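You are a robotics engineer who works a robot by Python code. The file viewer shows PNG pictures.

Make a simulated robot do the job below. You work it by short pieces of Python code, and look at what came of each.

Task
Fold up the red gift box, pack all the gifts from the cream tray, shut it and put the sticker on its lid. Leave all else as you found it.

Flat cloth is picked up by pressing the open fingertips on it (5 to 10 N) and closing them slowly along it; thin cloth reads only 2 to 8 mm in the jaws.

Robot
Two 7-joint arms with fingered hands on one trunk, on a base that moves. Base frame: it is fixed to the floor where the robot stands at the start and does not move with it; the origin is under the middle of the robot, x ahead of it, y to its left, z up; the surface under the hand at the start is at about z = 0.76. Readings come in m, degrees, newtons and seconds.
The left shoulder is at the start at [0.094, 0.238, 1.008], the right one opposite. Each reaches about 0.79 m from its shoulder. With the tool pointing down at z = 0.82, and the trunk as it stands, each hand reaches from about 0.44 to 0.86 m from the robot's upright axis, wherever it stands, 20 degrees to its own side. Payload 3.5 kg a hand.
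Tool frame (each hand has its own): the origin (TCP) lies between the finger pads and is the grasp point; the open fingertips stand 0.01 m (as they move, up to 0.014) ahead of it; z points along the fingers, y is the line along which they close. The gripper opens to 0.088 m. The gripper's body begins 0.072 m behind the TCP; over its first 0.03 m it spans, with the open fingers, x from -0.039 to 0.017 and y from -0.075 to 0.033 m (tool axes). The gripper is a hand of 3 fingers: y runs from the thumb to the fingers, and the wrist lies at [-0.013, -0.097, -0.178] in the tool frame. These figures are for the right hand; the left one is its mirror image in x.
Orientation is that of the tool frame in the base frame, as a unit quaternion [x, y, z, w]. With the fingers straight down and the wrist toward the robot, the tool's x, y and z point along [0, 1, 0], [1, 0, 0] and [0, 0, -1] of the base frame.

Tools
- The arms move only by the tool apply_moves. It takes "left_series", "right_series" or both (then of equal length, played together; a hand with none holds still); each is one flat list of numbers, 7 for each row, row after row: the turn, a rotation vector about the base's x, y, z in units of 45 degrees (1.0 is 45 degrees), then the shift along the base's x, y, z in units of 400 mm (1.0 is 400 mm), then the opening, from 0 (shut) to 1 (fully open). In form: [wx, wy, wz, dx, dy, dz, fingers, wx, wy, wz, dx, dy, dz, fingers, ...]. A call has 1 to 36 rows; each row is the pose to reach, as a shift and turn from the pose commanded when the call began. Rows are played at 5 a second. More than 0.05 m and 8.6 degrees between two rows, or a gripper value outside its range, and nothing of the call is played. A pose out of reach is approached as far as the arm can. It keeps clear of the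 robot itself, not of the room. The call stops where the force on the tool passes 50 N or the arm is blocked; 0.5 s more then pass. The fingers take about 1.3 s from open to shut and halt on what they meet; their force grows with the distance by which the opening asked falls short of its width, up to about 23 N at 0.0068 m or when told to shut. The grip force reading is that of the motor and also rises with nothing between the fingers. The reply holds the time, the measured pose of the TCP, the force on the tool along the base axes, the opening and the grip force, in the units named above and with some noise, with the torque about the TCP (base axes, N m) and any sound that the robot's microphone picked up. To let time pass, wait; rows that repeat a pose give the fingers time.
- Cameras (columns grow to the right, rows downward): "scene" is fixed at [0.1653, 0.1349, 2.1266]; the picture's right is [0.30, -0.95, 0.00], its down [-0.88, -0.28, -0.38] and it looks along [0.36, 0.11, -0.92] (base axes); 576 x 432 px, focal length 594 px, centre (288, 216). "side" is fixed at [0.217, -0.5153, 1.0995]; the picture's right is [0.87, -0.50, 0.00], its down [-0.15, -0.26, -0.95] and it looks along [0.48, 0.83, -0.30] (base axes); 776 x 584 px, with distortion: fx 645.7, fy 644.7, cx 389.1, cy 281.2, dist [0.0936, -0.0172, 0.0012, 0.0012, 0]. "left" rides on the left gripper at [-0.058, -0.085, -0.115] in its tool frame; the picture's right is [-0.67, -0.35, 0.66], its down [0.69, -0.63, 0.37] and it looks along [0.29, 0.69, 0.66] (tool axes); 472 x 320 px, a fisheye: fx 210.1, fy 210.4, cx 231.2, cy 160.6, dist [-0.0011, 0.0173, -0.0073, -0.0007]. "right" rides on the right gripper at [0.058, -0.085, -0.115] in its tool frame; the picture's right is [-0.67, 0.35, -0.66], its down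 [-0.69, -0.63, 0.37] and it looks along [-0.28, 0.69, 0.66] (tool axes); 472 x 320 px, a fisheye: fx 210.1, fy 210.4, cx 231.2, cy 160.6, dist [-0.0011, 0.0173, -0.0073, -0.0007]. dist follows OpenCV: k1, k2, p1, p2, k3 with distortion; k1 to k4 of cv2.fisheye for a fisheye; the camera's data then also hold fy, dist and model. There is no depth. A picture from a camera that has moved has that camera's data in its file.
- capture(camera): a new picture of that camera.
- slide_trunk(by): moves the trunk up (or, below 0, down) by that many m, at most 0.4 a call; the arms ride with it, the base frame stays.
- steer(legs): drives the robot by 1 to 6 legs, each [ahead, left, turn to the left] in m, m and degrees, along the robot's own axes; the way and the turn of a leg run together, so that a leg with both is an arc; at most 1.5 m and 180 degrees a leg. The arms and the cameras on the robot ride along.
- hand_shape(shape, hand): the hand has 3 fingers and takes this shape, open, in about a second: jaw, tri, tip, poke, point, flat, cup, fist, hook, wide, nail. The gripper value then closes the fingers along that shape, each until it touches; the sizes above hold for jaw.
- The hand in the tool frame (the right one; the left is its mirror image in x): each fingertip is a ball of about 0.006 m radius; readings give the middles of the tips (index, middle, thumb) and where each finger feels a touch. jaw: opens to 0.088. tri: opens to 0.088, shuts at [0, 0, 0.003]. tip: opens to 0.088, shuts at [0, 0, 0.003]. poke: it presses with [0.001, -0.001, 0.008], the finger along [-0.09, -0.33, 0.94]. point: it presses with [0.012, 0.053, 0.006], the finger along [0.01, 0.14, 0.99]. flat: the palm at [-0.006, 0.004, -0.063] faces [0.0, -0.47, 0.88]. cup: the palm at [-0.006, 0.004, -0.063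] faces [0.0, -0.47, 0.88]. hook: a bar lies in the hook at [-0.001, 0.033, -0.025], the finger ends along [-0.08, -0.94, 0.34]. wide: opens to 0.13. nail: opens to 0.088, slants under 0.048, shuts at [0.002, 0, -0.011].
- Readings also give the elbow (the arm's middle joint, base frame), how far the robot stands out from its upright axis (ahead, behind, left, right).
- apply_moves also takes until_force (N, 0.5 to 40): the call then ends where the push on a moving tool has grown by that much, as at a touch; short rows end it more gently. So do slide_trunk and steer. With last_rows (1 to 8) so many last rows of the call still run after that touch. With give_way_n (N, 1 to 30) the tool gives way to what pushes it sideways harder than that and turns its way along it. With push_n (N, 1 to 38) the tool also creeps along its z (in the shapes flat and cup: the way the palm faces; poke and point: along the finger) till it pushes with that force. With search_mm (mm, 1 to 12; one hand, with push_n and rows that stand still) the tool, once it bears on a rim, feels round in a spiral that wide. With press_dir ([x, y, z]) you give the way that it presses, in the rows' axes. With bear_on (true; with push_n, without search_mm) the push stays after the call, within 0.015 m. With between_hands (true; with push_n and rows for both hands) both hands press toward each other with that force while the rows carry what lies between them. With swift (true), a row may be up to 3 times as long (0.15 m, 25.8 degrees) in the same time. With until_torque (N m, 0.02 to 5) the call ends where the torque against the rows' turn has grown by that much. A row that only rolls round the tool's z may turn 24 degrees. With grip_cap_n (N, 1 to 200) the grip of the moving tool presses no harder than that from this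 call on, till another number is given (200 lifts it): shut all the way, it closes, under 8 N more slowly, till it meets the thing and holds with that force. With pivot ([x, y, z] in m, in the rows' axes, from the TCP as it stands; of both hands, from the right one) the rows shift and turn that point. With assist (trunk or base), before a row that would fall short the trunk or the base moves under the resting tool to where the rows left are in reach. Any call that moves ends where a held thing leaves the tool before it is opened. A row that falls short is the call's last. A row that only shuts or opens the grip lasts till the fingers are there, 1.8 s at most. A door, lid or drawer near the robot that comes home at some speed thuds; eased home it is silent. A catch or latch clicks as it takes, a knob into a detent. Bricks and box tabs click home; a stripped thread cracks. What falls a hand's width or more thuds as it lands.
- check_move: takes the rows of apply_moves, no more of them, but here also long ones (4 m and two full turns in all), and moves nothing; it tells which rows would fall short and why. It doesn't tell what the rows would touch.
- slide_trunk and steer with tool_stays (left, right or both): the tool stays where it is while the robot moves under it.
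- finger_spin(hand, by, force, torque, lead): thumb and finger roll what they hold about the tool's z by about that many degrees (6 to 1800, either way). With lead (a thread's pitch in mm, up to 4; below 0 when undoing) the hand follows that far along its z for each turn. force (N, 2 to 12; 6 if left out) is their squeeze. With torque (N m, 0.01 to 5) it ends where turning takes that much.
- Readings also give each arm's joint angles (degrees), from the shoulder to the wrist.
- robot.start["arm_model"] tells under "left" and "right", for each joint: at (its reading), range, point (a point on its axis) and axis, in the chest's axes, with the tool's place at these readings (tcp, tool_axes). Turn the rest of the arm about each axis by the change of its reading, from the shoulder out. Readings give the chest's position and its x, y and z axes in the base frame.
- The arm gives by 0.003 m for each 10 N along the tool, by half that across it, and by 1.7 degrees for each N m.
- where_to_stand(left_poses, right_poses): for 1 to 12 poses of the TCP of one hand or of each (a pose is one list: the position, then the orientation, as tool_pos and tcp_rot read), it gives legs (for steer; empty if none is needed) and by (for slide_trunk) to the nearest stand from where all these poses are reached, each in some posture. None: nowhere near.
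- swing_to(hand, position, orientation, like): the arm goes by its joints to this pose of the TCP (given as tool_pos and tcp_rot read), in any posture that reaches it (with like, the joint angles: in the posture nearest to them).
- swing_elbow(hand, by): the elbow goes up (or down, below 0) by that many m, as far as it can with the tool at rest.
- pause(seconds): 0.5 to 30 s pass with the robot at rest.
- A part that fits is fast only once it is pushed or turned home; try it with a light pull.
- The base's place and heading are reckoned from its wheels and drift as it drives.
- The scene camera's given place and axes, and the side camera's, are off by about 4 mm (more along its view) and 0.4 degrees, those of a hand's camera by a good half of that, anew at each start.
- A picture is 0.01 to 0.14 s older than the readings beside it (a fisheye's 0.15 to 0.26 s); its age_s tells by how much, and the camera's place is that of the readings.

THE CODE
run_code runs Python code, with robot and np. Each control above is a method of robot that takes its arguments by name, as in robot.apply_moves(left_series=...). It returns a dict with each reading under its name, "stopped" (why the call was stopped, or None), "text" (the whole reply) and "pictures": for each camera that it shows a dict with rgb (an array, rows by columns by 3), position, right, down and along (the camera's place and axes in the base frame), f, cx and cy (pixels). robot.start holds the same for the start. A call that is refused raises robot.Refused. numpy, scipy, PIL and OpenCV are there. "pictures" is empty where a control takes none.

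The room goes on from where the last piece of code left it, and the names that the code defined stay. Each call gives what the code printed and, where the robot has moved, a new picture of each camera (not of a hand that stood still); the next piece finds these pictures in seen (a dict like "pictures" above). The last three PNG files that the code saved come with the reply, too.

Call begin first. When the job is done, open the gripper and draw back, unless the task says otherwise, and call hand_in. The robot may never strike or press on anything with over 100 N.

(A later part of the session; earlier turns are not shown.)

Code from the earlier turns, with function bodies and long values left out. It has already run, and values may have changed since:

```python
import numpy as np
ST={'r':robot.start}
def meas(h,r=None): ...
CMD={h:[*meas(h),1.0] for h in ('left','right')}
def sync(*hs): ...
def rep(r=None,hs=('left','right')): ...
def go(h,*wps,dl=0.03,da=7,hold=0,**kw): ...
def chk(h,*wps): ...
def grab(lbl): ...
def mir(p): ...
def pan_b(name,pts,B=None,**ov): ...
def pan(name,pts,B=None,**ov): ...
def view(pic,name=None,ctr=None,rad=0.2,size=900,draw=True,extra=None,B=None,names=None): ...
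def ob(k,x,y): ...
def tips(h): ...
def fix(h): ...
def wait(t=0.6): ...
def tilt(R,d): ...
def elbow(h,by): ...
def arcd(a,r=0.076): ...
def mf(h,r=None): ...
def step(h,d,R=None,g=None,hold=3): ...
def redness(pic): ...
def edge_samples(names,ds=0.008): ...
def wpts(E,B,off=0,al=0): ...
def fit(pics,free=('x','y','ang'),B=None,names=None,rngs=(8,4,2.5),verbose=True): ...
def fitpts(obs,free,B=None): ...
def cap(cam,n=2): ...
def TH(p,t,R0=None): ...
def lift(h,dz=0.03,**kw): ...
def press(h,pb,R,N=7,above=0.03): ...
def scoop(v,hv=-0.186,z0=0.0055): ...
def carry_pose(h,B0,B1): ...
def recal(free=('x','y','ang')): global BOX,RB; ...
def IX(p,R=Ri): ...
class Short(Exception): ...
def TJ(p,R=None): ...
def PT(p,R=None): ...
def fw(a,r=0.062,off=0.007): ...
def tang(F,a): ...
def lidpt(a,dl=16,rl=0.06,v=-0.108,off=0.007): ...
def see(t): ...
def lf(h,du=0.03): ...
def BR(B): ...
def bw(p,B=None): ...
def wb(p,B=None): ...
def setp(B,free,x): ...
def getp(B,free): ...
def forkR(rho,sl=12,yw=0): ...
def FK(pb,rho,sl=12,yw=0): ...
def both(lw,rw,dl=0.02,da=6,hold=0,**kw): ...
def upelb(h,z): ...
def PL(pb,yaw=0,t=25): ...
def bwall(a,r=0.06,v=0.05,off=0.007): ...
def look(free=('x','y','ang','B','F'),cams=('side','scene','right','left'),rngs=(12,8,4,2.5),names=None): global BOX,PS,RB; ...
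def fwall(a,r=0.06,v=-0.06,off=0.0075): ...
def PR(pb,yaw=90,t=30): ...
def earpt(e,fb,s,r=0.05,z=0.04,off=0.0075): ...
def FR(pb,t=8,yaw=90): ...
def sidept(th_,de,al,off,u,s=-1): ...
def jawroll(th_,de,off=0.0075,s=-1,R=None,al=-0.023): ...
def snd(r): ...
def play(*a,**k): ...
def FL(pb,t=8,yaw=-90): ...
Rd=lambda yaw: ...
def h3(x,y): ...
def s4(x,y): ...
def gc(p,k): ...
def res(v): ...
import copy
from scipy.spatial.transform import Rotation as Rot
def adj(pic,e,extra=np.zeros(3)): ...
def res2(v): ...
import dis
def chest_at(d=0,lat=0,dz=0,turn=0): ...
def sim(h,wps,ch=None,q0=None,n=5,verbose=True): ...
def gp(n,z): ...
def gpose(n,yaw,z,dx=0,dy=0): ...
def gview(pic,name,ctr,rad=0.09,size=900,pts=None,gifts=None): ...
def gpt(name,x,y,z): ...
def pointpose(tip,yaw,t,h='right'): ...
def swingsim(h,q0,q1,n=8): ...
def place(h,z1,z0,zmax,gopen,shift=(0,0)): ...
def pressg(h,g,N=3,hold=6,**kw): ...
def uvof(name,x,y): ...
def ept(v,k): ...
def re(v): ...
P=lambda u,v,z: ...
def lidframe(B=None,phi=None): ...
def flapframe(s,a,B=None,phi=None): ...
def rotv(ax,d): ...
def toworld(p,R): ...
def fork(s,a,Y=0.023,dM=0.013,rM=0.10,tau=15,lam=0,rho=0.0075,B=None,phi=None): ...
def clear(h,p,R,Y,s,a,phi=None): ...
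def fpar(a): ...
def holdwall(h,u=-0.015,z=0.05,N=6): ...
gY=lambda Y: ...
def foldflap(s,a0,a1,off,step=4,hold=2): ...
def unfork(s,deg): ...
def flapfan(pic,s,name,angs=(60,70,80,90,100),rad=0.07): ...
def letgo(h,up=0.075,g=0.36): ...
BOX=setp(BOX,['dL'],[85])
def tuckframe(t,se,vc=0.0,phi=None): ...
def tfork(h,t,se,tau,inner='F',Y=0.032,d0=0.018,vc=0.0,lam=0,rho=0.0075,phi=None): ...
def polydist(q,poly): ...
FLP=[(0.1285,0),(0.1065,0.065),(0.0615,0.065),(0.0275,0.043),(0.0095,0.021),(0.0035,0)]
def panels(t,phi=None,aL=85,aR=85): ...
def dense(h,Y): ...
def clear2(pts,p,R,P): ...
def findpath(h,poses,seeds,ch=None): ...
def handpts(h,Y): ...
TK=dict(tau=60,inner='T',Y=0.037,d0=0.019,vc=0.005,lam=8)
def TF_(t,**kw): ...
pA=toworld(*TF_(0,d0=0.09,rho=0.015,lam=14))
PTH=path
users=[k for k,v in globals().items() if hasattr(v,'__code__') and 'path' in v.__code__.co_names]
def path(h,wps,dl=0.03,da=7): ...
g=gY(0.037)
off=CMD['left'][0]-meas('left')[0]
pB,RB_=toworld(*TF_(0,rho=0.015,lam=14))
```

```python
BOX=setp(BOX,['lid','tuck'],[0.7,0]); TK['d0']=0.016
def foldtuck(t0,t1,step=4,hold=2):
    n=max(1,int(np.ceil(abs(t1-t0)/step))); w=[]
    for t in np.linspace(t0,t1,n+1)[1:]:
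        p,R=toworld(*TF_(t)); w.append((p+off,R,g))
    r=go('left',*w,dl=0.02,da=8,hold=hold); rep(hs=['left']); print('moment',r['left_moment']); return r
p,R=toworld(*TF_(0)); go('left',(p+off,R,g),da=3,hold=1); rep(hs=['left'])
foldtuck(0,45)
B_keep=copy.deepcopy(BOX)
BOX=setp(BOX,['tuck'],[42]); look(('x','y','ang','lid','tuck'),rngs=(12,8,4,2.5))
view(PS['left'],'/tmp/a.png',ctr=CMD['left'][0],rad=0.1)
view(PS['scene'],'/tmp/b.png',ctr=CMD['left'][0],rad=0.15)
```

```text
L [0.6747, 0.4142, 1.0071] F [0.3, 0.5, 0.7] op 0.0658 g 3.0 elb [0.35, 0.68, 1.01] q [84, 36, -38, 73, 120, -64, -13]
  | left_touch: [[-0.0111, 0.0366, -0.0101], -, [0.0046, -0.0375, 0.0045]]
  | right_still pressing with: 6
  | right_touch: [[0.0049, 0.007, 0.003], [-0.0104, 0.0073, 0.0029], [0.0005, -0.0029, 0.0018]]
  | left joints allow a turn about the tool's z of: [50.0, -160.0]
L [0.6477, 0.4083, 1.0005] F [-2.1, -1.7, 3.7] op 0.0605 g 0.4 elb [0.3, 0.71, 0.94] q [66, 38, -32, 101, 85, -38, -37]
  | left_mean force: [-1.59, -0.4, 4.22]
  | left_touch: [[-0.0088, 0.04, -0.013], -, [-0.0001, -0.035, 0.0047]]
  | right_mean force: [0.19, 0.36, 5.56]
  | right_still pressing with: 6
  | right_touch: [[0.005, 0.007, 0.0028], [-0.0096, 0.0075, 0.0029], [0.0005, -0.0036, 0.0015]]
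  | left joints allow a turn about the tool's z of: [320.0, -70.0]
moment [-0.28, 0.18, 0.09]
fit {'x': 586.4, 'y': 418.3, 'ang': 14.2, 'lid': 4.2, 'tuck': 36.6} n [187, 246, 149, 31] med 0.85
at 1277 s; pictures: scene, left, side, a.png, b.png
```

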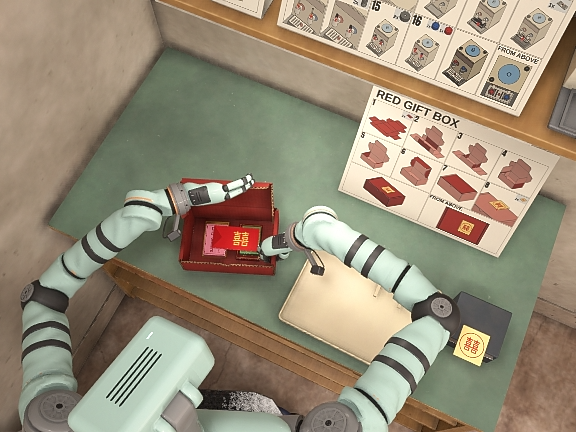

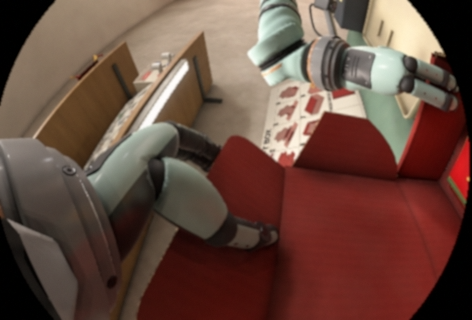

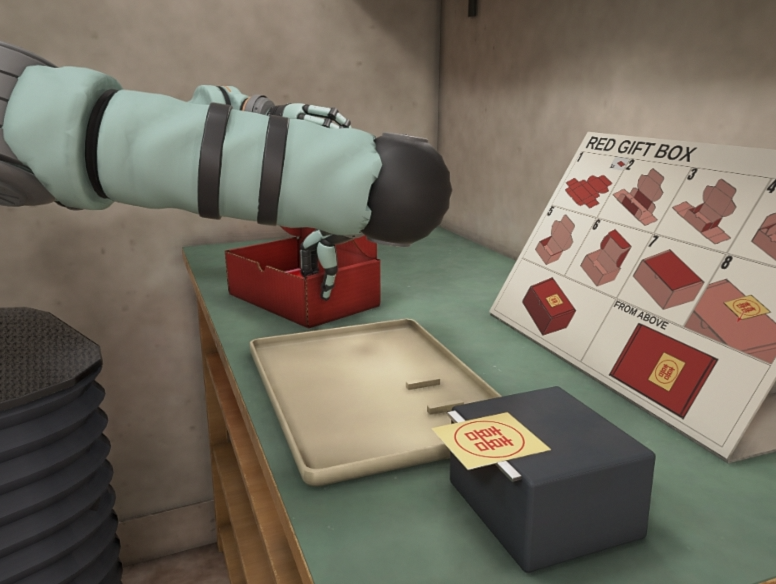

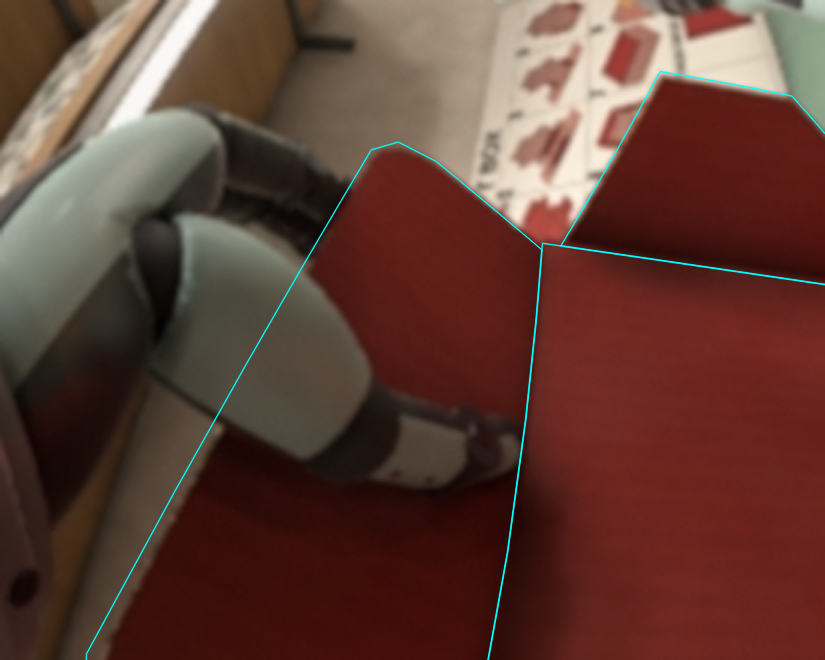

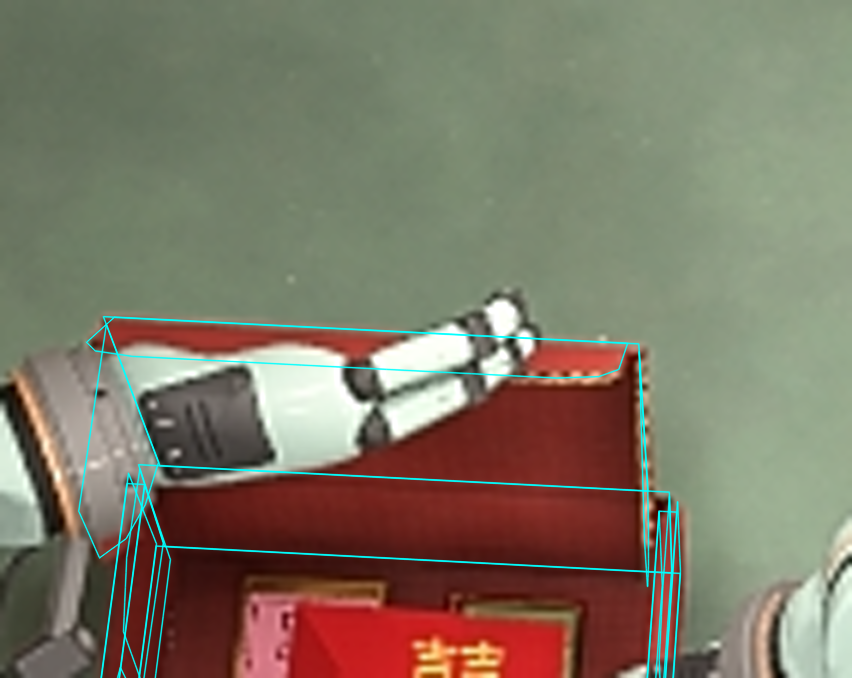

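```python
BOX=copy.deepcopy(B_keep)
foldtuck(45,75); 
print(ST['r']['left_elbow'])
foldtuck(75,100,step=3)
BOX=setp(BOX,['tuck','lid'],[92,3]); look(('x','y','ang','lid','tuck'),rngs=(12,8,4,2.5))
view(PS['left'],'/tmp/a.png',ctr=CMD['left'][0],rad=0.12)
view(PS['scene'],'/tmp/b.png',ctr=CMD['left'][0],rad=0.15)
```

```text
L [0.6381, 0.4051, 0.9839] F [-2.0, 0.4, 3.3] op 0.0614 g 0.3 elb [0.27, 0.7, 0.89] q [56, 36, -34, 104, 92, -18, -89]
  | left_mean force: [-1.21, -0.19, 3.24]
  | left_touch: [[-0.0093, 0.0391, -0.0124], -, [0.0047, -0.0343, 0.0043]]
  | right_mean force: [0.15, 0.6, 5.39]
  | right_still pressing with: 6
  | right_touch: [[0.0054, 0.0074, 0.0029], [-0.0104, 0.0077, 0.0027], [-0.0001, -0.0027, 0.0023]]
  | left joints allow a turn about the tool's z of: [310.0, -60.0]
moment [-0.14, 0.08, -0.01]
[0.2673, 0.7043, 0.8912]
L [0.6345, 0.4036, 0.9682] F [-1.0, -0.3, 2.1] op 0.0615 g 0.4 elb [0.24, 0.62, 0.81] q [43, 16, -17, 97, 120, -40, -147]
  | left_mean force: [-1.28, -0.16, 2.34]
  | left_touch: [[-0.0106, 0.0384, -0.0127], -, [0.005, -0.0363, 0.0037]]
  | right_mean force: [0.59, 0.27, 5.49]
  | right_still pressing with: 6
  | right_touch: [[0.0052, 0.0072, 0.004], [-0.0105, 0.007, 0.0028], [0.0001, -0.0037, 0.0022]]
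  | left joints allow a turn about the tool's z of: [310.0, -70.0]
moment [-0.11, 0.08, -0.04]
fit {'x': 584.7, 'y': 417.7, 'ang': 14.0, 'lid': 0.9, 'tuck': 97.6} n [195, 257, 144, 9] med 0.67
at 1281 s; pictures: scene, left, side, a.png, b.png
```

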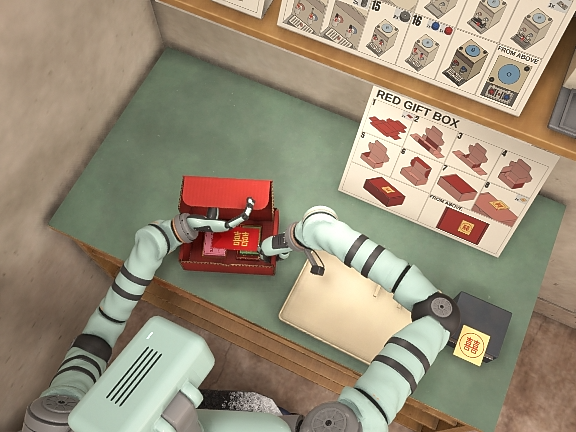

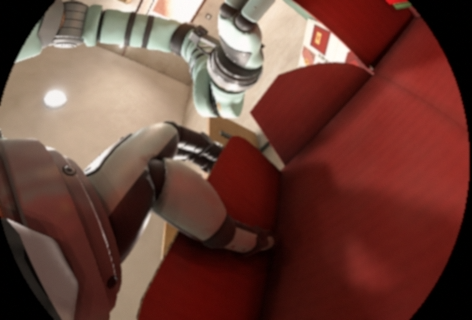

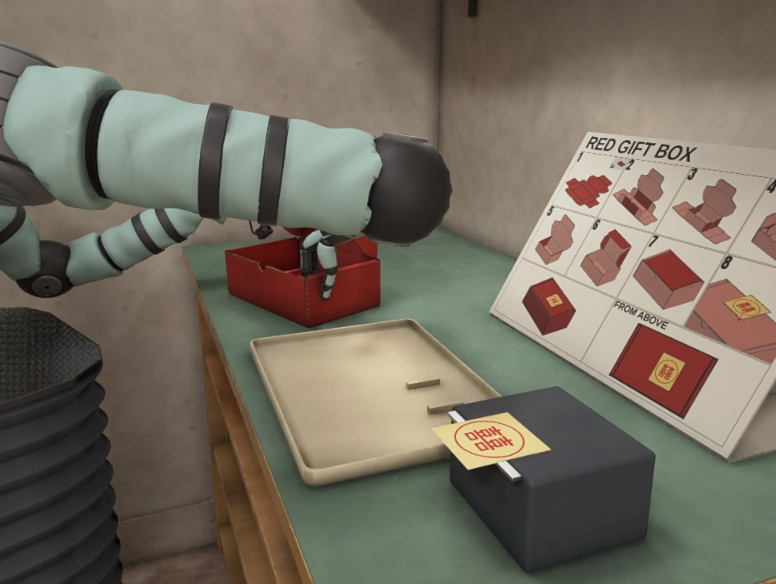

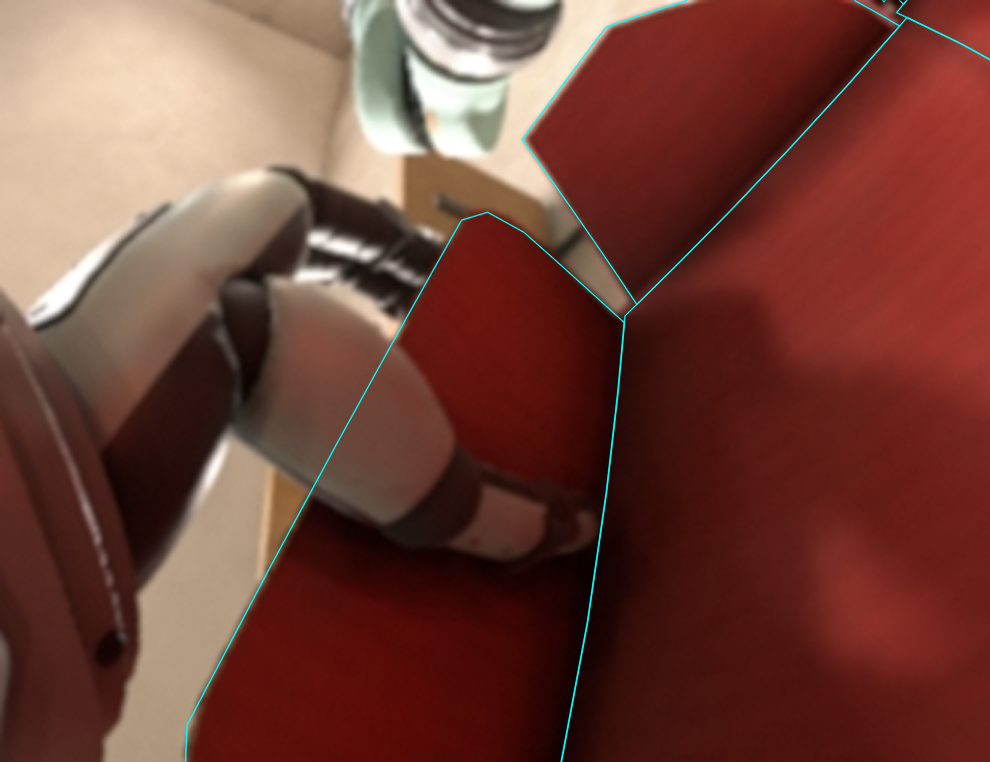

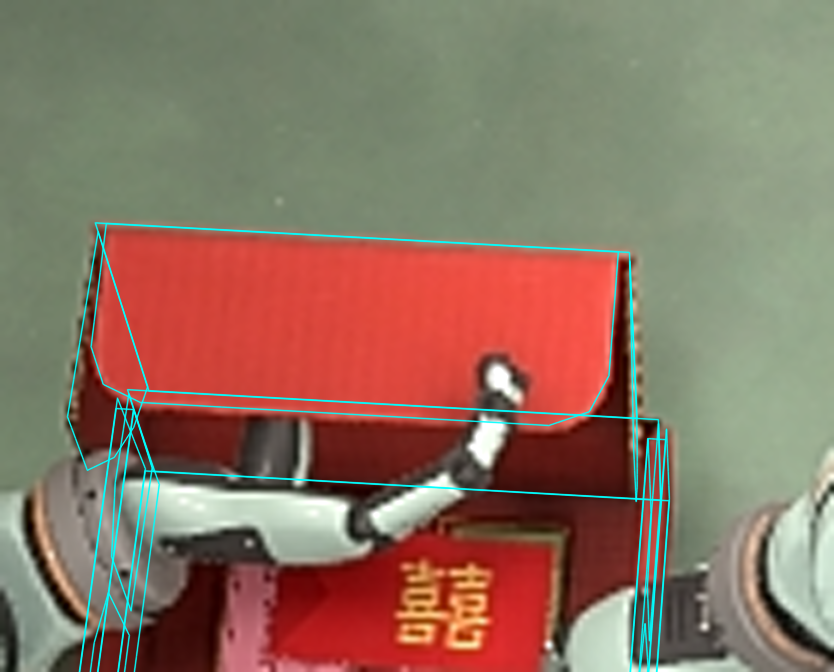

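```python
BOX=copy.deepcopy(B_keep)
foldtuck(100,80,step=4,hold=0)
p,R=toworld(*TF_(70,rho=0.014,lam=12,d0=0.022)); go('left',(p+off,R,g),da=4,hold=2); rep(hs=['left'])
BOX=setp(BOX,['tuck'],[68]); look(('x','y','ang','lid','tuck'),rngs=(12,8,4,2.5))
tr=BOX['a']['tuck']+BOX['a']['lid']-0.7
view(PS['left'],'/tmp/a.png',ctr=CMD['left'][0],rad=0.12)
```

```text
L [0.6375, 0.4039, 0.9804] F [-0.1, -0.1, 0.3] op 0.0615 g 0.7 elb [0.26, 0.7, 0.88] q [53, 34, -32, 104, 101, -18, -106]
  | left_touch: [[-0.0111, 0.0381, -0.0138], -, [0.0051, -0.0358, 0.0027]]
  | right_still pressing with: 6
  | right_touch: [[0.0051, 0.0058, 0.0035], [-0.0097, 0.007, 0.0028], [0.0007, -0.0029, 0.0013]]
  | left joints allow a turn about the tool's z of: [310.0, -70.0]
moment [-0.07, 0.05, -0.01]
STOPPED: stopped in row 4 (left hand): the held thing left the tool; the commanded pose is now the measured one
L [0.6365, 0.4047, 0.9843] F [-0.5, 0.4, 1.4] op 0.0627 g 0.1 elb [0.26, 0.7, 0.88] q [54, 36, -35, 105, 97, -12, -97]
  | left_touch: [[-0.0112, 0.0369, -0.011], -, -]
  | right_still pressing with: 6
  | right_touch: [[0.0048, 0.0073, 0.003], [-0.01, 0.0072, 0.0032], [-0.0004, -0.0019, 0.002]]
  | left joints allow a turn about the tool's z of: [320.0, -70.0]
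  | stopped in row 4 (left hand): the held thing left the tool; the commanded pose is now the measured one
fit {'x': 584.2, 'y': 417.4, 'ang': 13.8, 'lid': 0.9, 'tuck': 67.2} n [191, 252, 120, 7] med 0.62
at 1284 s; pictures: scene, left, side, a.png
```

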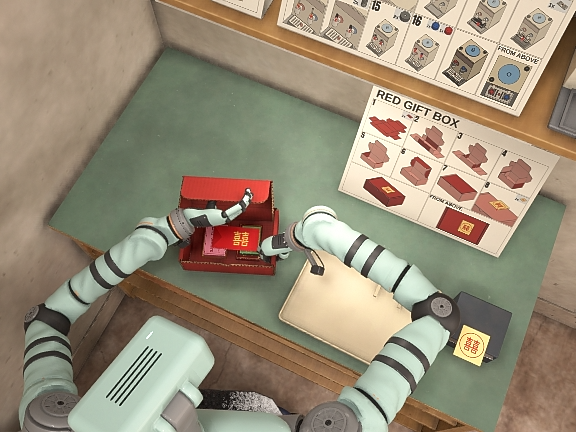

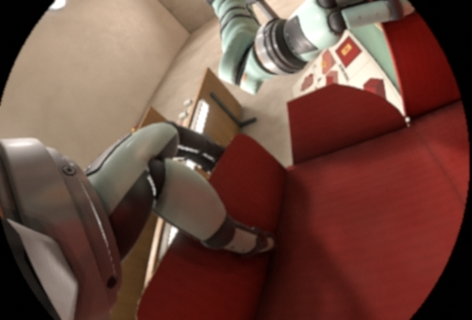

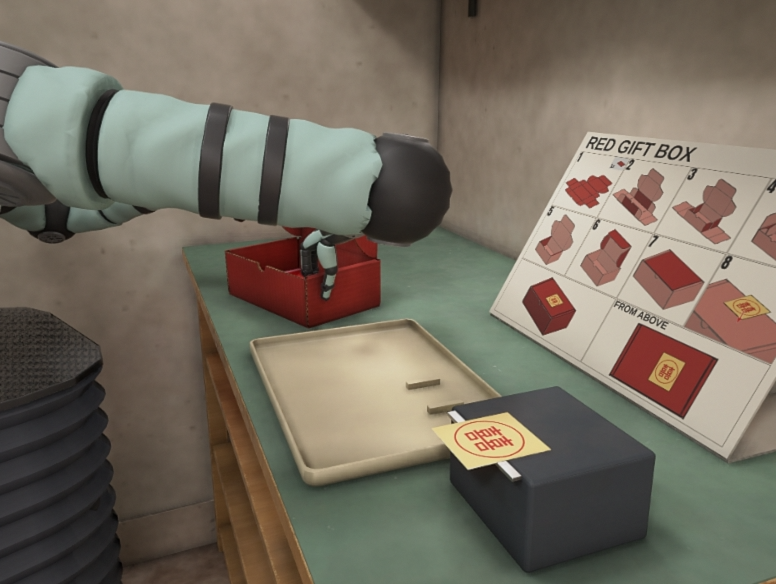

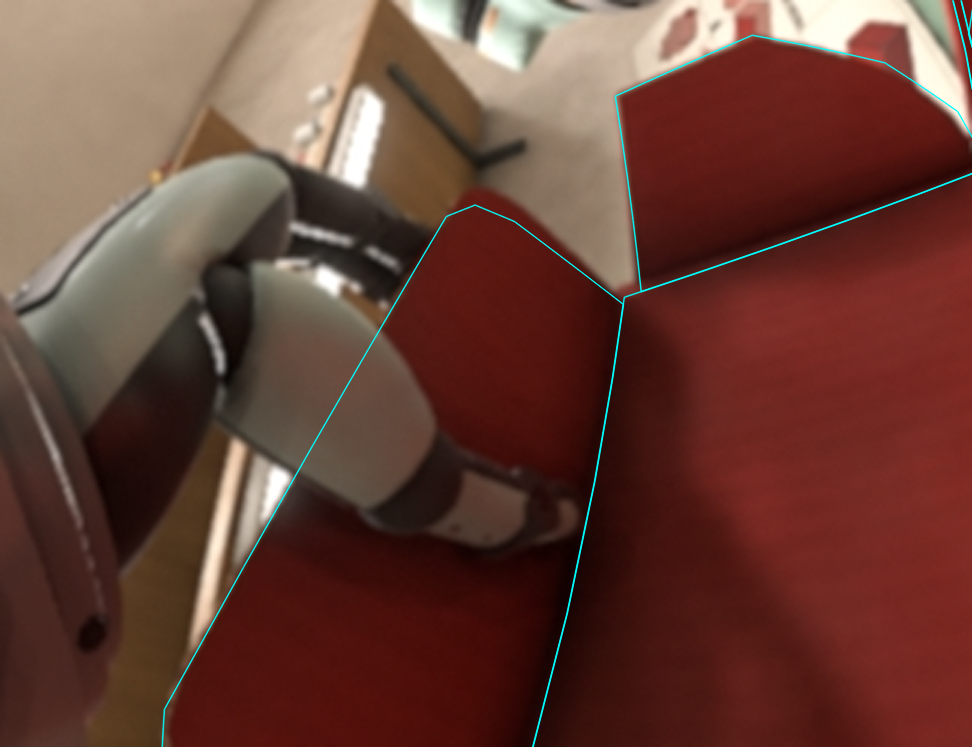

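```python
BOX=copy.deepcopy(B_keep); sync('left'); CMD['left'][2]=g
p,R=toworld(*TF_(57,rho=0.014,lam=12,d0=0.024)); go('left',(p+off,R,g),da=4,hold=2); rep(hs=['left'])
p,R=toworld(*TF_(57,rho=0.015,lam=12,d0=0.10)); go('left',(p+off,R,g),dl=0.012,hold=2); rep(hs=['left'])
go('left',(bw([-0.02,0.12,0.27]),Rd(BOX['ang']-80),0.7),dl=0.025,da=6,hold=2); rep(hs=['left'])
BOX=setp(BOX,['tuck'],[62]); look(('x','y','ang','lid','tuck'),rngs=(12,8,4,2.5))
view(PS['left'],'/tmp/a.png',ctr=bw([0.03,0,0.15]),rad=0.15)
view(PS['scene'],'/tmp/b.png',ctr=bw([0.03,0,0.15]),rad=0.15)
```

```text
L [0.6306, 0.409, 0.9979] F [-0.3, 0.5, -0.6] op 0.0628 g 0.0 elb [0.26, 0.68, 0.86] q [52, 29, -24, 109, 67, -30, -43]
  | left_mean force: [-0.15, 0.41, -0.28]
  | right_mean force: [-0.88, 0.64, 5.88]
  | right_still pressing with: 6
  | right_touch: [[0.0046, 0.0062, 0.0031], [-0.0096, 0.0072, 0.0027], [-0.0001, -0.0032, 0.002]]
  | left joints allow a turn about the tool's z of: [330.0, -40.0]
L [0.5724, 0.3945, 1.0429] F [-1.0, -0.4, -0.1] op 0.0628 g 0.0 elb [0.26, 0.66, 0.84] q [49, 24, -18, 124, 56, -47, -23]
  | left_mean force: [-0.04, 0.04, 0.51]
  | right_mean force: [-0.11, 1.09, 5.43]
  | right_still pressing with: 6
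  | right_touch: [[0.0041, 0.0076, 0.0028], [-0.0081, 0.0068, 0.0024], [0.0, -0.003, 0.0016]]
  | left joints allow a turn about the tool's z of: [330.0, -40.0]
L [0.5358, 0.53, 1.0307] F [-0.4, 0.4, -0.6] op 0.0624 g 0.1 elb [0.29, 0.76, 1.07] q [86, 57, -35, 94, 137, -104, 10]
  | left_mean force: [0.06, -0.28, -0.07]
  | right_mean force: [-0.32, 0.35, 5.7]
  | right_still pressing with: 6
  | right_touch: [[0.0038, 0.0073, 0.0027], [-0.0079, 0.0075, 0.0038], [0.0002, -0.0027, 0.0024]]
  | left joints allow a turn about the tool's z of: [30.0, -160.0]
fit {'x': 585.8, 'y': 417.9, 'ang': 14.3, 'lid': 1.6, 'tuck': 60.4} n [189, 273, 145, 159] med 0.9
at 1292 s; pictures: scene, left, side, a.png, b.png
```

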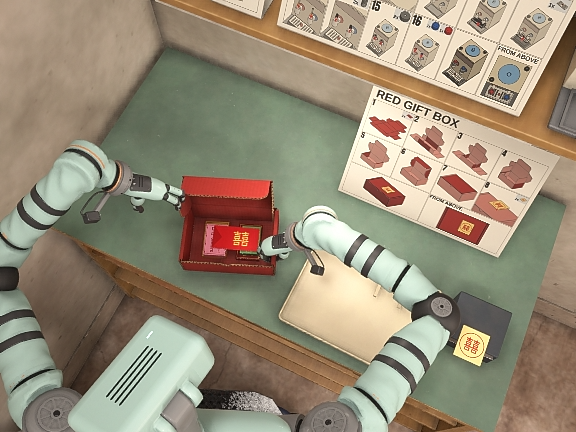

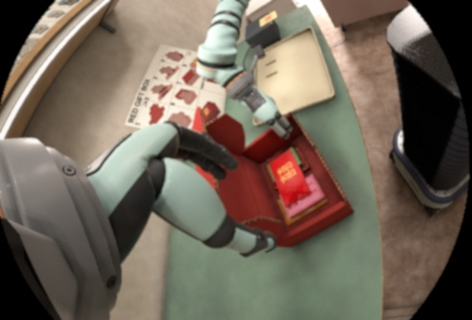

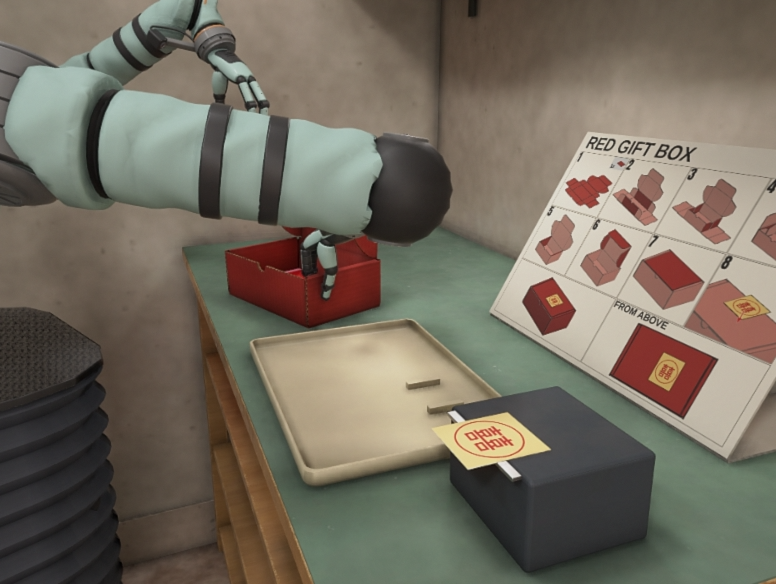

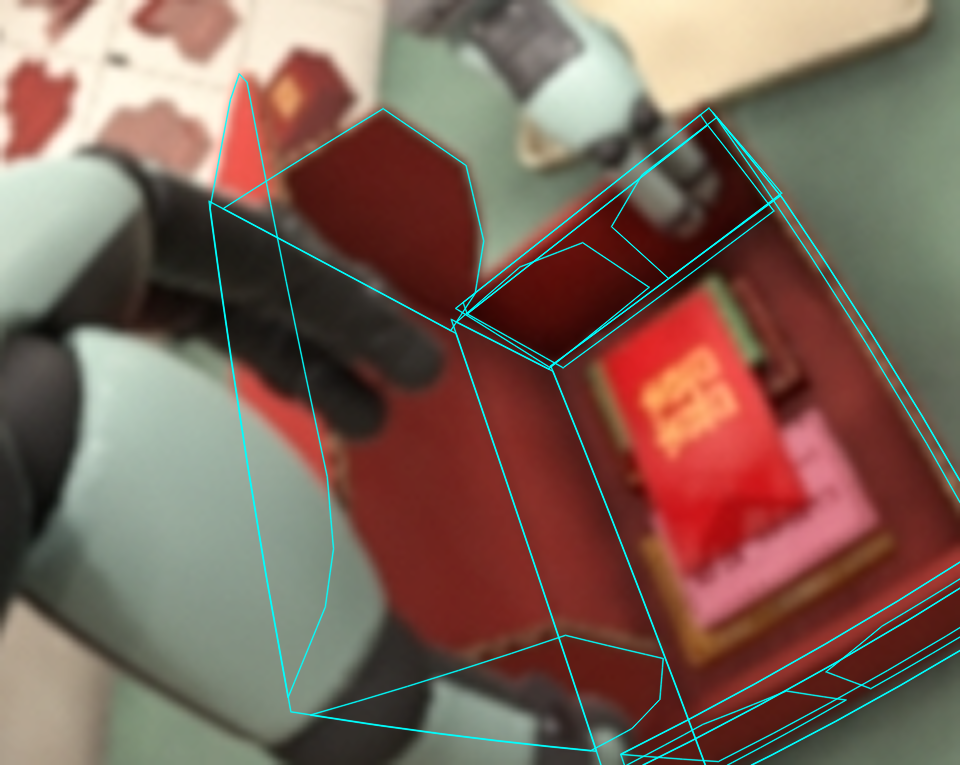

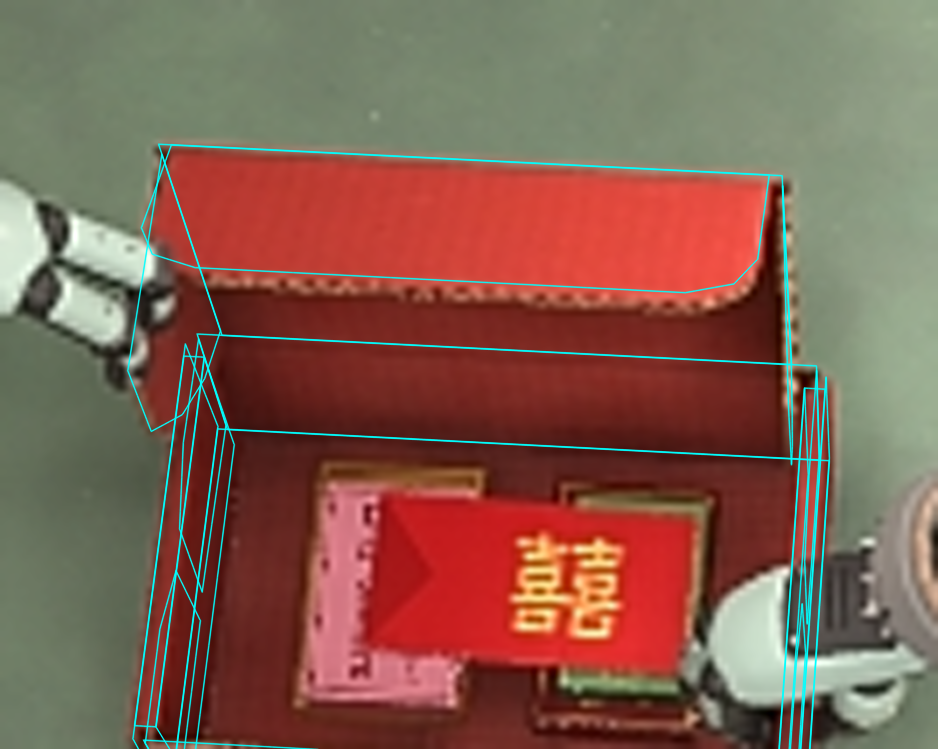

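```python
def corner(phi,t,dT=0.045,rF=0.105,vc=0.0,rho=0.0075,rhoF=None):
    H,e,n=lidframe(None,phi); O,_,d,m=tuckframe(t,1,vc,phi)
    T=O+d*dT-m*rho; F=H+e*rF-n*(rhoF or rho)+np.array([0,vc,0])
    y=F-T; Y=np.linalg.norm(y)/2; y=y/(2*Y); x=np.array([0,1.,0]); z=np.cross(x,y)
    return (T+F)/2-0.003*z,np.column_stack([x,y,z]),Y
def tipP(phi,t):
    O,_,d,m=tuckframe(t,1,0,phi); return O+d*0.0675
for phi,t in ((88,62),(88,85),(110,85),(130,88),(145,104),(152,104),(156,100)):
    p,R,Y=corner(phi,t,vc=-0.01)
    print(phi,t,np.round(p,3),'z',np.round(R[:,2],2),'Y',round(Y,4),'tip',np.round(tipP(phi,t),4),{k:v for k,v in clear2(dense('left',Y),p,R,panels(t,phi)).items() if v[0]<15})
W=[(*toworld(*corner(a,b,vc=-0.01)[:2]),0.6) for a,b in ((88,62),(88,85),(110,85),(130,88),(145,104),(156,100))]
sim('left',[(W[0][0]+np.array([0,0,0.05]),W[0][1])]+[(a,b) for a,b,c in W]);
Rb=Rd(BOX['ang']+93)
sim('right',[(bw([0.09,-0.04,0.13]),Rb),(bw([0.086,-0.04,0.055]),Rb)]);
```

```text
88 62 [ 0.067 -0.01   0.209] z [-0.82  0.   -0.58] Y 0.0362 tip [0.0207 0.     0.2415] {'lid': (0, 0), 'tuck': (0, 8)}
88 85 [ 0.062 -0.01   0.201] z [-0.65  0.   -0.76] Y 0.0331 tip [0.0122 0.     0.216 ] {'lid': (0, 0), 'tuck': (0, 8)}
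110 85 [ 0.015 -0.01   0.188] z [-0.32  0.   -0.95] Y 0.0331 tip [-0.0369  0.      0.1822] {'lid': (0, 0), 'tuck': (0, 8)}
130 88 [-0.02  -0.01   0.159] z [ 0.06  0.   -1.  ] Y 0.0326 tip [-0.0655  0.      0.1347] {'lid': (0, 0), 'tuck': (0, 8)}
145 104 [-0.035 -0.01   0.128] z [ 0.48  0.   -0.88] Y 0.0296 tip [-0.0603  0.      0.0872] {'lid': (0, 0), 'tuck': (0, 8)}
152 104 [-0.041 -0.01   0.114] z [ 0.58  0.   -0.81] Y 0.0296 tip [-0.0611  0.      0.0707] {'lid': (0, 0), 'tuck': (0, 8)}
156 100 [-0.045 -0.01   0.107] z [ 0.6  0.  -0.8] Y 0.0304 tip [-0.0652  0.      0.0622] {'lid': (0, 0), 'tuck': (0, 8), 'F': (6, 8)}
   [ 121   12  -80   11  155 -128   76] err 14.4 mm elb [0.39 0.5  1.15]
   [ 117   10  -86   11  156 -123   71] err 13.9 mm elb [0.4  0.5  1.12]
   [ 118    8  -89   11  152 -120   69] err 10.3 mm elb [0.4  0.49 1.12]
   [123  36 -94  80 122 -86  94] err 0.0 mm elb [0.37 0.62 1.19]
   [ 126   40 -100  109   90  -82  127] err 0.0 mm elb [0.35 0.63 1.2 ]
   [ 124   31 -110  121   68 -107  167] err 0.0 mm elb [0.38 0.6  1.18]
   [ 102   30  -99  122   61 -134  169] err 0.0 mm elb [0.38 0.63 1.07]
   [ 95  33 -62  49 138 -89 -35] err 0.0 mm elb [0.52 0.11 1.05]
   [ 89  30 -63  48 134 -82 -41] err 0.0 mm elb [0.51 0.11 1.01]
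at 1292 s; pictures: none, as the robot has not moved
```

```python
import inspect
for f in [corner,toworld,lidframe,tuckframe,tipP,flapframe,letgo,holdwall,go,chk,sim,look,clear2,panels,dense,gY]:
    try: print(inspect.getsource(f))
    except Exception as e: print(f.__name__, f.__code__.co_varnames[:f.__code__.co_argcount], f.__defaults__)
print(BOX)
rep(hs=['left','right'])
from PIL import Image
for c in ['scene','side','left']:
    p=cap(c,1); Image.fromarray(p['rgb'].astype(np.uint8)).save(f'/tmp/{c}.png')
```

```text
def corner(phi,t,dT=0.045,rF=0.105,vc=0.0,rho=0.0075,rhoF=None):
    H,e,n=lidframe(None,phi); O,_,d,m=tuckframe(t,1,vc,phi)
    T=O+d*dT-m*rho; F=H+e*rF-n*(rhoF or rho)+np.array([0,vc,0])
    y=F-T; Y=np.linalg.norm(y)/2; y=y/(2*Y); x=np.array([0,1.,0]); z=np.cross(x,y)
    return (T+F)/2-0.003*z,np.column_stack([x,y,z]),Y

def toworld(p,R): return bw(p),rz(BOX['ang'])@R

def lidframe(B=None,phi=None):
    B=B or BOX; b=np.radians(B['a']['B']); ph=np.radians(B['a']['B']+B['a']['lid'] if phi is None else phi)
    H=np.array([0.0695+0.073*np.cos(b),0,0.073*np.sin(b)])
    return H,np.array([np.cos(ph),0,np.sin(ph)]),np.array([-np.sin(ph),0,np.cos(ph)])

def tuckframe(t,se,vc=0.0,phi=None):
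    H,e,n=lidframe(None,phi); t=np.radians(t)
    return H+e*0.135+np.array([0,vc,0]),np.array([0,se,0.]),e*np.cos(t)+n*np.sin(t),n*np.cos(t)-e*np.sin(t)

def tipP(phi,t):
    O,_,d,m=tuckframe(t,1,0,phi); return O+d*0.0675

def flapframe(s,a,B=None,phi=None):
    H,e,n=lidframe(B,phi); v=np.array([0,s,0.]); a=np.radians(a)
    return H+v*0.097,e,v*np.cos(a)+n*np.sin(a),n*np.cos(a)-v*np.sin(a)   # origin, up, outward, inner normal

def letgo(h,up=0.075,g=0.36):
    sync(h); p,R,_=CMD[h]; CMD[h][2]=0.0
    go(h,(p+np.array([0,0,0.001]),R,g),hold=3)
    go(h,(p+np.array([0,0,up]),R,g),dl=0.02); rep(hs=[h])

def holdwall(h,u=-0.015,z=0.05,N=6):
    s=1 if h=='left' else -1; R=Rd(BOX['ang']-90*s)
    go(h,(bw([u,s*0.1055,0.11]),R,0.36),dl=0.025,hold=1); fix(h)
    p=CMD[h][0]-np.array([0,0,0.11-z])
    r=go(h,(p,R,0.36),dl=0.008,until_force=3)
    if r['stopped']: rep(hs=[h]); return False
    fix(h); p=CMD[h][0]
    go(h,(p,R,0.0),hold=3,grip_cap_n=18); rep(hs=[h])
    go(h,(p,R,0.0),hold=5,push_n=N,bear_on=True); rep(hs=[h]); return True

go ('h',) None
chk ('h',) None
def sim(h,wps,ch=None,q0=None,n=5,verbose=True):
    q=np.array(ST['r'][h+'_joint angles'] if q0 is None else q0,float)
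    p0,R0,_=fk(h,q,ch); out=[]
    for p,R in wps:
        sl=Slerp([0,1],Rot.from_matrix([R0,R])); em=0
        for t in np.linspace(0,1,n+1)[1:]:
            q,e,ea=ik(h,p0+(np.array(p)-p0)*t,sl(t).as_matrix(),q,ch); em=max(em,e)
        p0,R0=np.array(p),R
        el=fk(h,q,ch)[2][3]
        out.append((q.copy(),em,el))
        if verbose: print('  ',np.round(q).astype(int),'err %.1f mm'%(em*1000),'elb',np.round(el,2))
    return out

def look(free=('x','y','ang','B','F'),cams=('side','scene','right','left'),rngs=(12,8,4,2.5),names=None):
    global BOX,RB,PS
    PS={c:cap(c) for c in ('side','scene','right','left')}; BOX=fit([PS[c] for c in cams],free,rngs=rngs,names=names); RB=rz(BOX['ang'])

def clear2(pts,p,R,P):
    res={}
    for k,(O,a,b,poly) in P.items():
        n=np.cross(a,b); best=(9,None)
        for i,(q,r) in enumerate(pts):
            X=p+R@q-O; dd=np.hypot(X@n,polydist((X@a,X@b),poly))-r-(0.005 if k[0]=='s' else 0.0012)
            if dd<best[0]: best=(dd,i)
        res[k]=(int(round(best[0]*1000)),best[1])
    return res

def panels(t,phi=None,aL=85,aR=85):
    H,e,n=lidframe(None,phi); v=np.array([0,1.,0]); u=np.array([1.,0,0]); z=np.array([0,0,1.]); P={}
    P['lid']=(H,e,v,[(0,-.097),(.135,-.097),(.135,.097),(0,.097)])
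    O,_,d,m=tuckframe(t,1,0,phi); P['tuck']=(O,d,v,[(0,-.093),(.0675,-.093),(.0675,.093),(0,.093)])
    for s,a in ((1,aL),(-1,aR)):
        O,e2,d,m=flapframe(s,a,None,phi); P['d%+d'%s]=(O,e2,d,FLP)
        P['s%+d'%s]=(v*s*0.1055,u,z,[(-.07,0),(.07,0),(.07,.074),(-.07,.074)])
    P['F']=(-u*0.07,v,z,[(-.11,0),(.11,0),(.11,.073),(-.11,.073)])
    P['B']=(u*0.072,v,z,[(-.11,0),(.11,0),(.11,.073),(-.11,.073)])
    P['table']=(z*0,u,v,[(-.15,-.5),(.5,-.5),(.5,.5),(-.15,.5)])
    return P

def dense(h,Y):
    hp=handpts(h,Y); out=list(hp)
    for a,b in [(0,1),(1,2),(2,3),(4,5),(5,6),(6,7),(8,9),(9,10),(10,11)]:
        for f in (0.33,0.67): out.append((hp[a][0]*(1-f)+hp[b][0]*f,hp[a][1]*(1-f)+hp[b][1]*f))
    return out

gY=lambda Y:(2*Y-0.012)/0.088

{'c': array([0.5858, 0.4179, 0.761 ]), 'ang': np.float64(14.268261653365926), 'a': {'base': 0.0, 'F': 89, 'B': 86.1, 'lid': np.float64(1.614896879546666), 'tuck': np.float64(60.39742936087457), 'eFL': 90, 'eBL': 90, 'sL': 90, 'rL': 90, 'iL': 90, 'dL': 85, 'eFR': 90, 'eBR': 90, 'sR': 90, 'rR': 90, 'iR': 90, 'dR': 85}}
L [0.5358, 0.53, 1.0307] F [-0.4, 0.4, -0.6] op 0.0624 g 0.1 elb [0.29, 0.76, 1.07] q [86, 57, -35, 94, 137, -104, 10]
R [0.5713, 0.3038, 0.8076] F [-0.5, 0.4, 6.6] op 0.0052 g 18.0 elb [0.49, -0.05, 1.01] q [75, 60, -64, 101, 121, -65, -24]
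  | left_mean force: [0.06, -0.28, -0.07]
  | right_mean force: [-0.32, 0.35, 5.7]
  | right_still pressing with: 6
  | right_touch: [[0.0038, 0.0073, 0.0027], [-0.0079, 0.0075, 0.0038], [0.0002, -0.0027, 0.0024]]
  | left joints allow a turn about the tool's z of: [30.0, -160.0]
at 1292 s; pictures: scene.png, side.png, left.png
```

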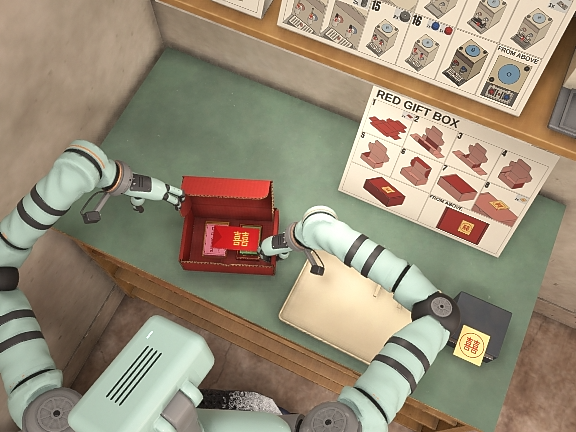

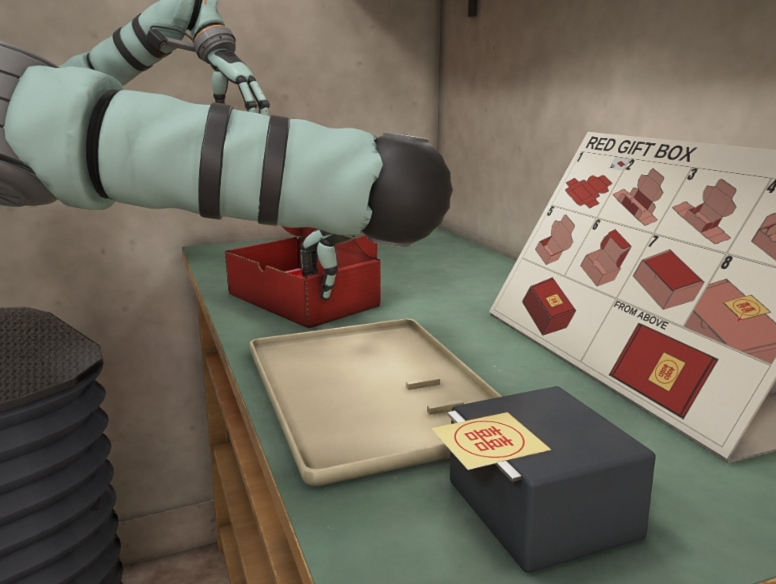

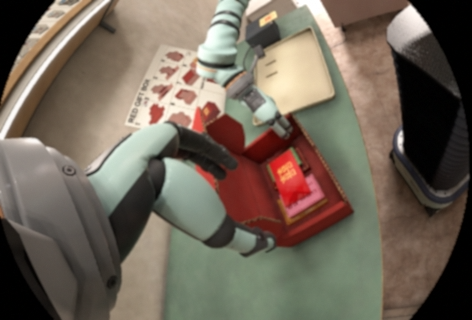

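```python
letgo('right',up=0.075)
am=robot.start['arm_model']['left']
print([ (j['range']) for j in am['joints']] if 'joints' in am else am.keys())
print(FLP)
def cpose(phi,t,dT,rF,vc,roll,h='left'):
    p,R,Y=corner(phi,t,dT,rF,vc)
    c=p+0.003*R[:,2]; R2=Rot.from_rotvec(R[:,1]*np.radians(roll)).as_matrix()@R
    return c-0.003*R2[:,2],R2,Y
sched=[(88,66),(95,78),(110,80),(125,82),(135,90),(145,102),(152,104),(158,100)]
for roll in (-45,-30,-15,0,15,30,45):
    print('roll',roll)
    w=[cpose(ph,t,0.045,0.118,0.0,roll) for ph,t in sched]
    out=sim('left',[toworld(p,R) for p,R,Y in w],verbose=False)
    for (q,e,el),(p,R,Y),(ph,t) in zip(out,w,sched):
        if ph in (88,110,145,158): print('  ',ph,np.round(q).astype(int),'err %.1f'%(e*1000),np.round(el,2),'z',np.round(R[:,2],2),'g %.2f'%gY(Y))
```

```text
R [0.5704, 0.3013, 0.8813] F [0.5, -0.4, -0.5] op 0.0291 g 0.1 elb [0.49, -0.06, 1.05] q [83, 63, -62, 104, 129, -71, -18]
  | right joints allow a turn about the tool's z of: [130.0, -60.0]
dict_keys(['at', 'range', 'point', 'axis', 'slides', 'tcp', 'tool_axes'])
[(0.1285, 0), (0.1065, 0.065), (0.0615, 0.065), (0.0275, 0.043), (0.0095, 0.021), (0.0035, 0)]
roll -45
   88 [ 99  41 -64  62 138 -88  96] err 0.0 [0.36 0.67 1.09] z [-0.5  -0.71 -0.5 ] g 0.57
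   110 [ 89  56 -62 106  89 -60 109] err 0.0 [0.31 0.75 1.06] z [-0.15 -0.71 -0.69] g 0.54
   145 [ 51  50 -57 128  -8 -53 125] err 0.0 [0.22 0.75 0.9 ] z [ 0.45 -0.71 -0.55] g 0.49
   158 [ 42  46 -57 123 -37 -45 130] err 0.0 [0.19 0.74 0.86] z [ 0.55 -0.71 -0.45] g 0.50
roll -30
   88 [ 106   31  -67   46  143 -106   91] err 0.0 [0.39 0.62 1.11] z [-0.61 -0.5  -0.61] g 0.57
   110 [ 97  52 -66 102  97 -75 108] err 0.0 [0.33 0.72 1.09] z [-0.19 -0.5  -0.85] g 0.54
   145 [ 71  50 -74 131   8 -84 136] err 0.0 [0.29 0.74 0.97] z [ 0.55 -0.5  -0.67] g 0.49
   158 [ 65  47 -81 128 -15 -85 140] err 0.0 [0.27 0.74 0.93] z [ 0.67 -0.5  -0.55] g 0.50
roll -15
   88 [ 115   13  -70   11  146 -124   78] err 0.1 [0.4  0.51 1.12] z [-0.68 -0.26 -0.69] g 0.57
   110 [105  46 -71  96 104 -88 106] err 0.0 [0.35 0.69 1.12] z [-0.21 -0.26 -0.94] g 0.54
   145 [  88   43  -87  131   31 -113  150] err 0.0 [0.34 0.7  1.02] z [ 0.61 -0.26 -0.75] g 0.49
   158 [  82   39  -95  127   14 -121  155] err 0.0 [0.34 0.69 0.98] z [ 0.75 -0.26 -0.61] g 0.50
roll 0
   88 [ 117   10  -76   11  144 -125   71] err 4.7 [0.4  0.49 1.13] z [-0.7   0.   -0.71] g 0.57
   110 [117  40 -83  89 112 -94 103] err 0.0 [0.36 0.65 1.16] z [-0.22  0.   -0.98] g 0.54
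   145 [ 103   34  -98  126   62 -136  169] err 0.0 [0.38 0.64 1.08] z [ 0.63  0.   -0.77] g 0.49
   158 [  87   30  -96  123   45 -151  169] err 0.0 [0.37 0.64 0.99] z [ 0.77  0.   -0.63] g 0.50
roll 15
   88 [ 120    6  -86   11  143 -125   63] err 8.2 [0.39 0.47 1.13] z [-0.68  0.26 -0.69] g 0.57
   110 [126  32 -95  82 119 -99  99] err 0.0 [0.37 0.59 1.2 ] z [-0.21  0.26 -0.94] g 0.54
   145 [  94   27  -87  119   79 -161  169] err 1.8 [0.38 0.62 1.03] z [ 0.61  0.26 -0.75] g 0.49
   158 [  70   20  -79  114   37 -161  148] err 0.0 [0.33 0.61 0.9 ] z [ 0.75  0.26 -0.61] g 0.50
roll 30
   88 [ 121    1  -89   11  136 -126   55] err 10.3 [0.39 0.45 1.12] z [-0.61  0.5  -0.61] g 0.57
   110 [ 128   23  -98   74  123 -111   97] err 0.0 [0.38 0.55 1.19] z [-0.19  0.5  -0.85] g 0.54
   145 [ 154   -9 -135  105  106  -95  169] err 0.0 [0.32 0.36 1.22] z [ 0.55  0.5  -0.67] g 0.49
   158 [ 154  -20 -139  100  114  -93  169] err 4.0 [0.3  0.32 1.19] z [ 0.67  0.5  -0.55] g 0.50
roll 45
   88 [ 121   -3  -91   11  128 -126   46] err 10.8 [0.38 0.43 1.12] z [-0.5   0.71 -0.5 ] g 0.57
   110 [ 127   15 -100   67  125 -123   95] err 0.0 [0.39 0.51 1.17] z [-0.15  0.71 -0.69] g 0.54
   145 [ 141   -7 -129   93  121 -123  166] err 0.0 [0.35 0.39 1.18] z [ 0.45  0.71 -0.55] g 0.49
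   158 [ 144  -20 -139   89  126 -115  169] err 2.5 [0.33 0.33 1.15] z [ 0.55  0.71 -0.45] g 0.50
at 1294 s; pictures: scene, right, side
```

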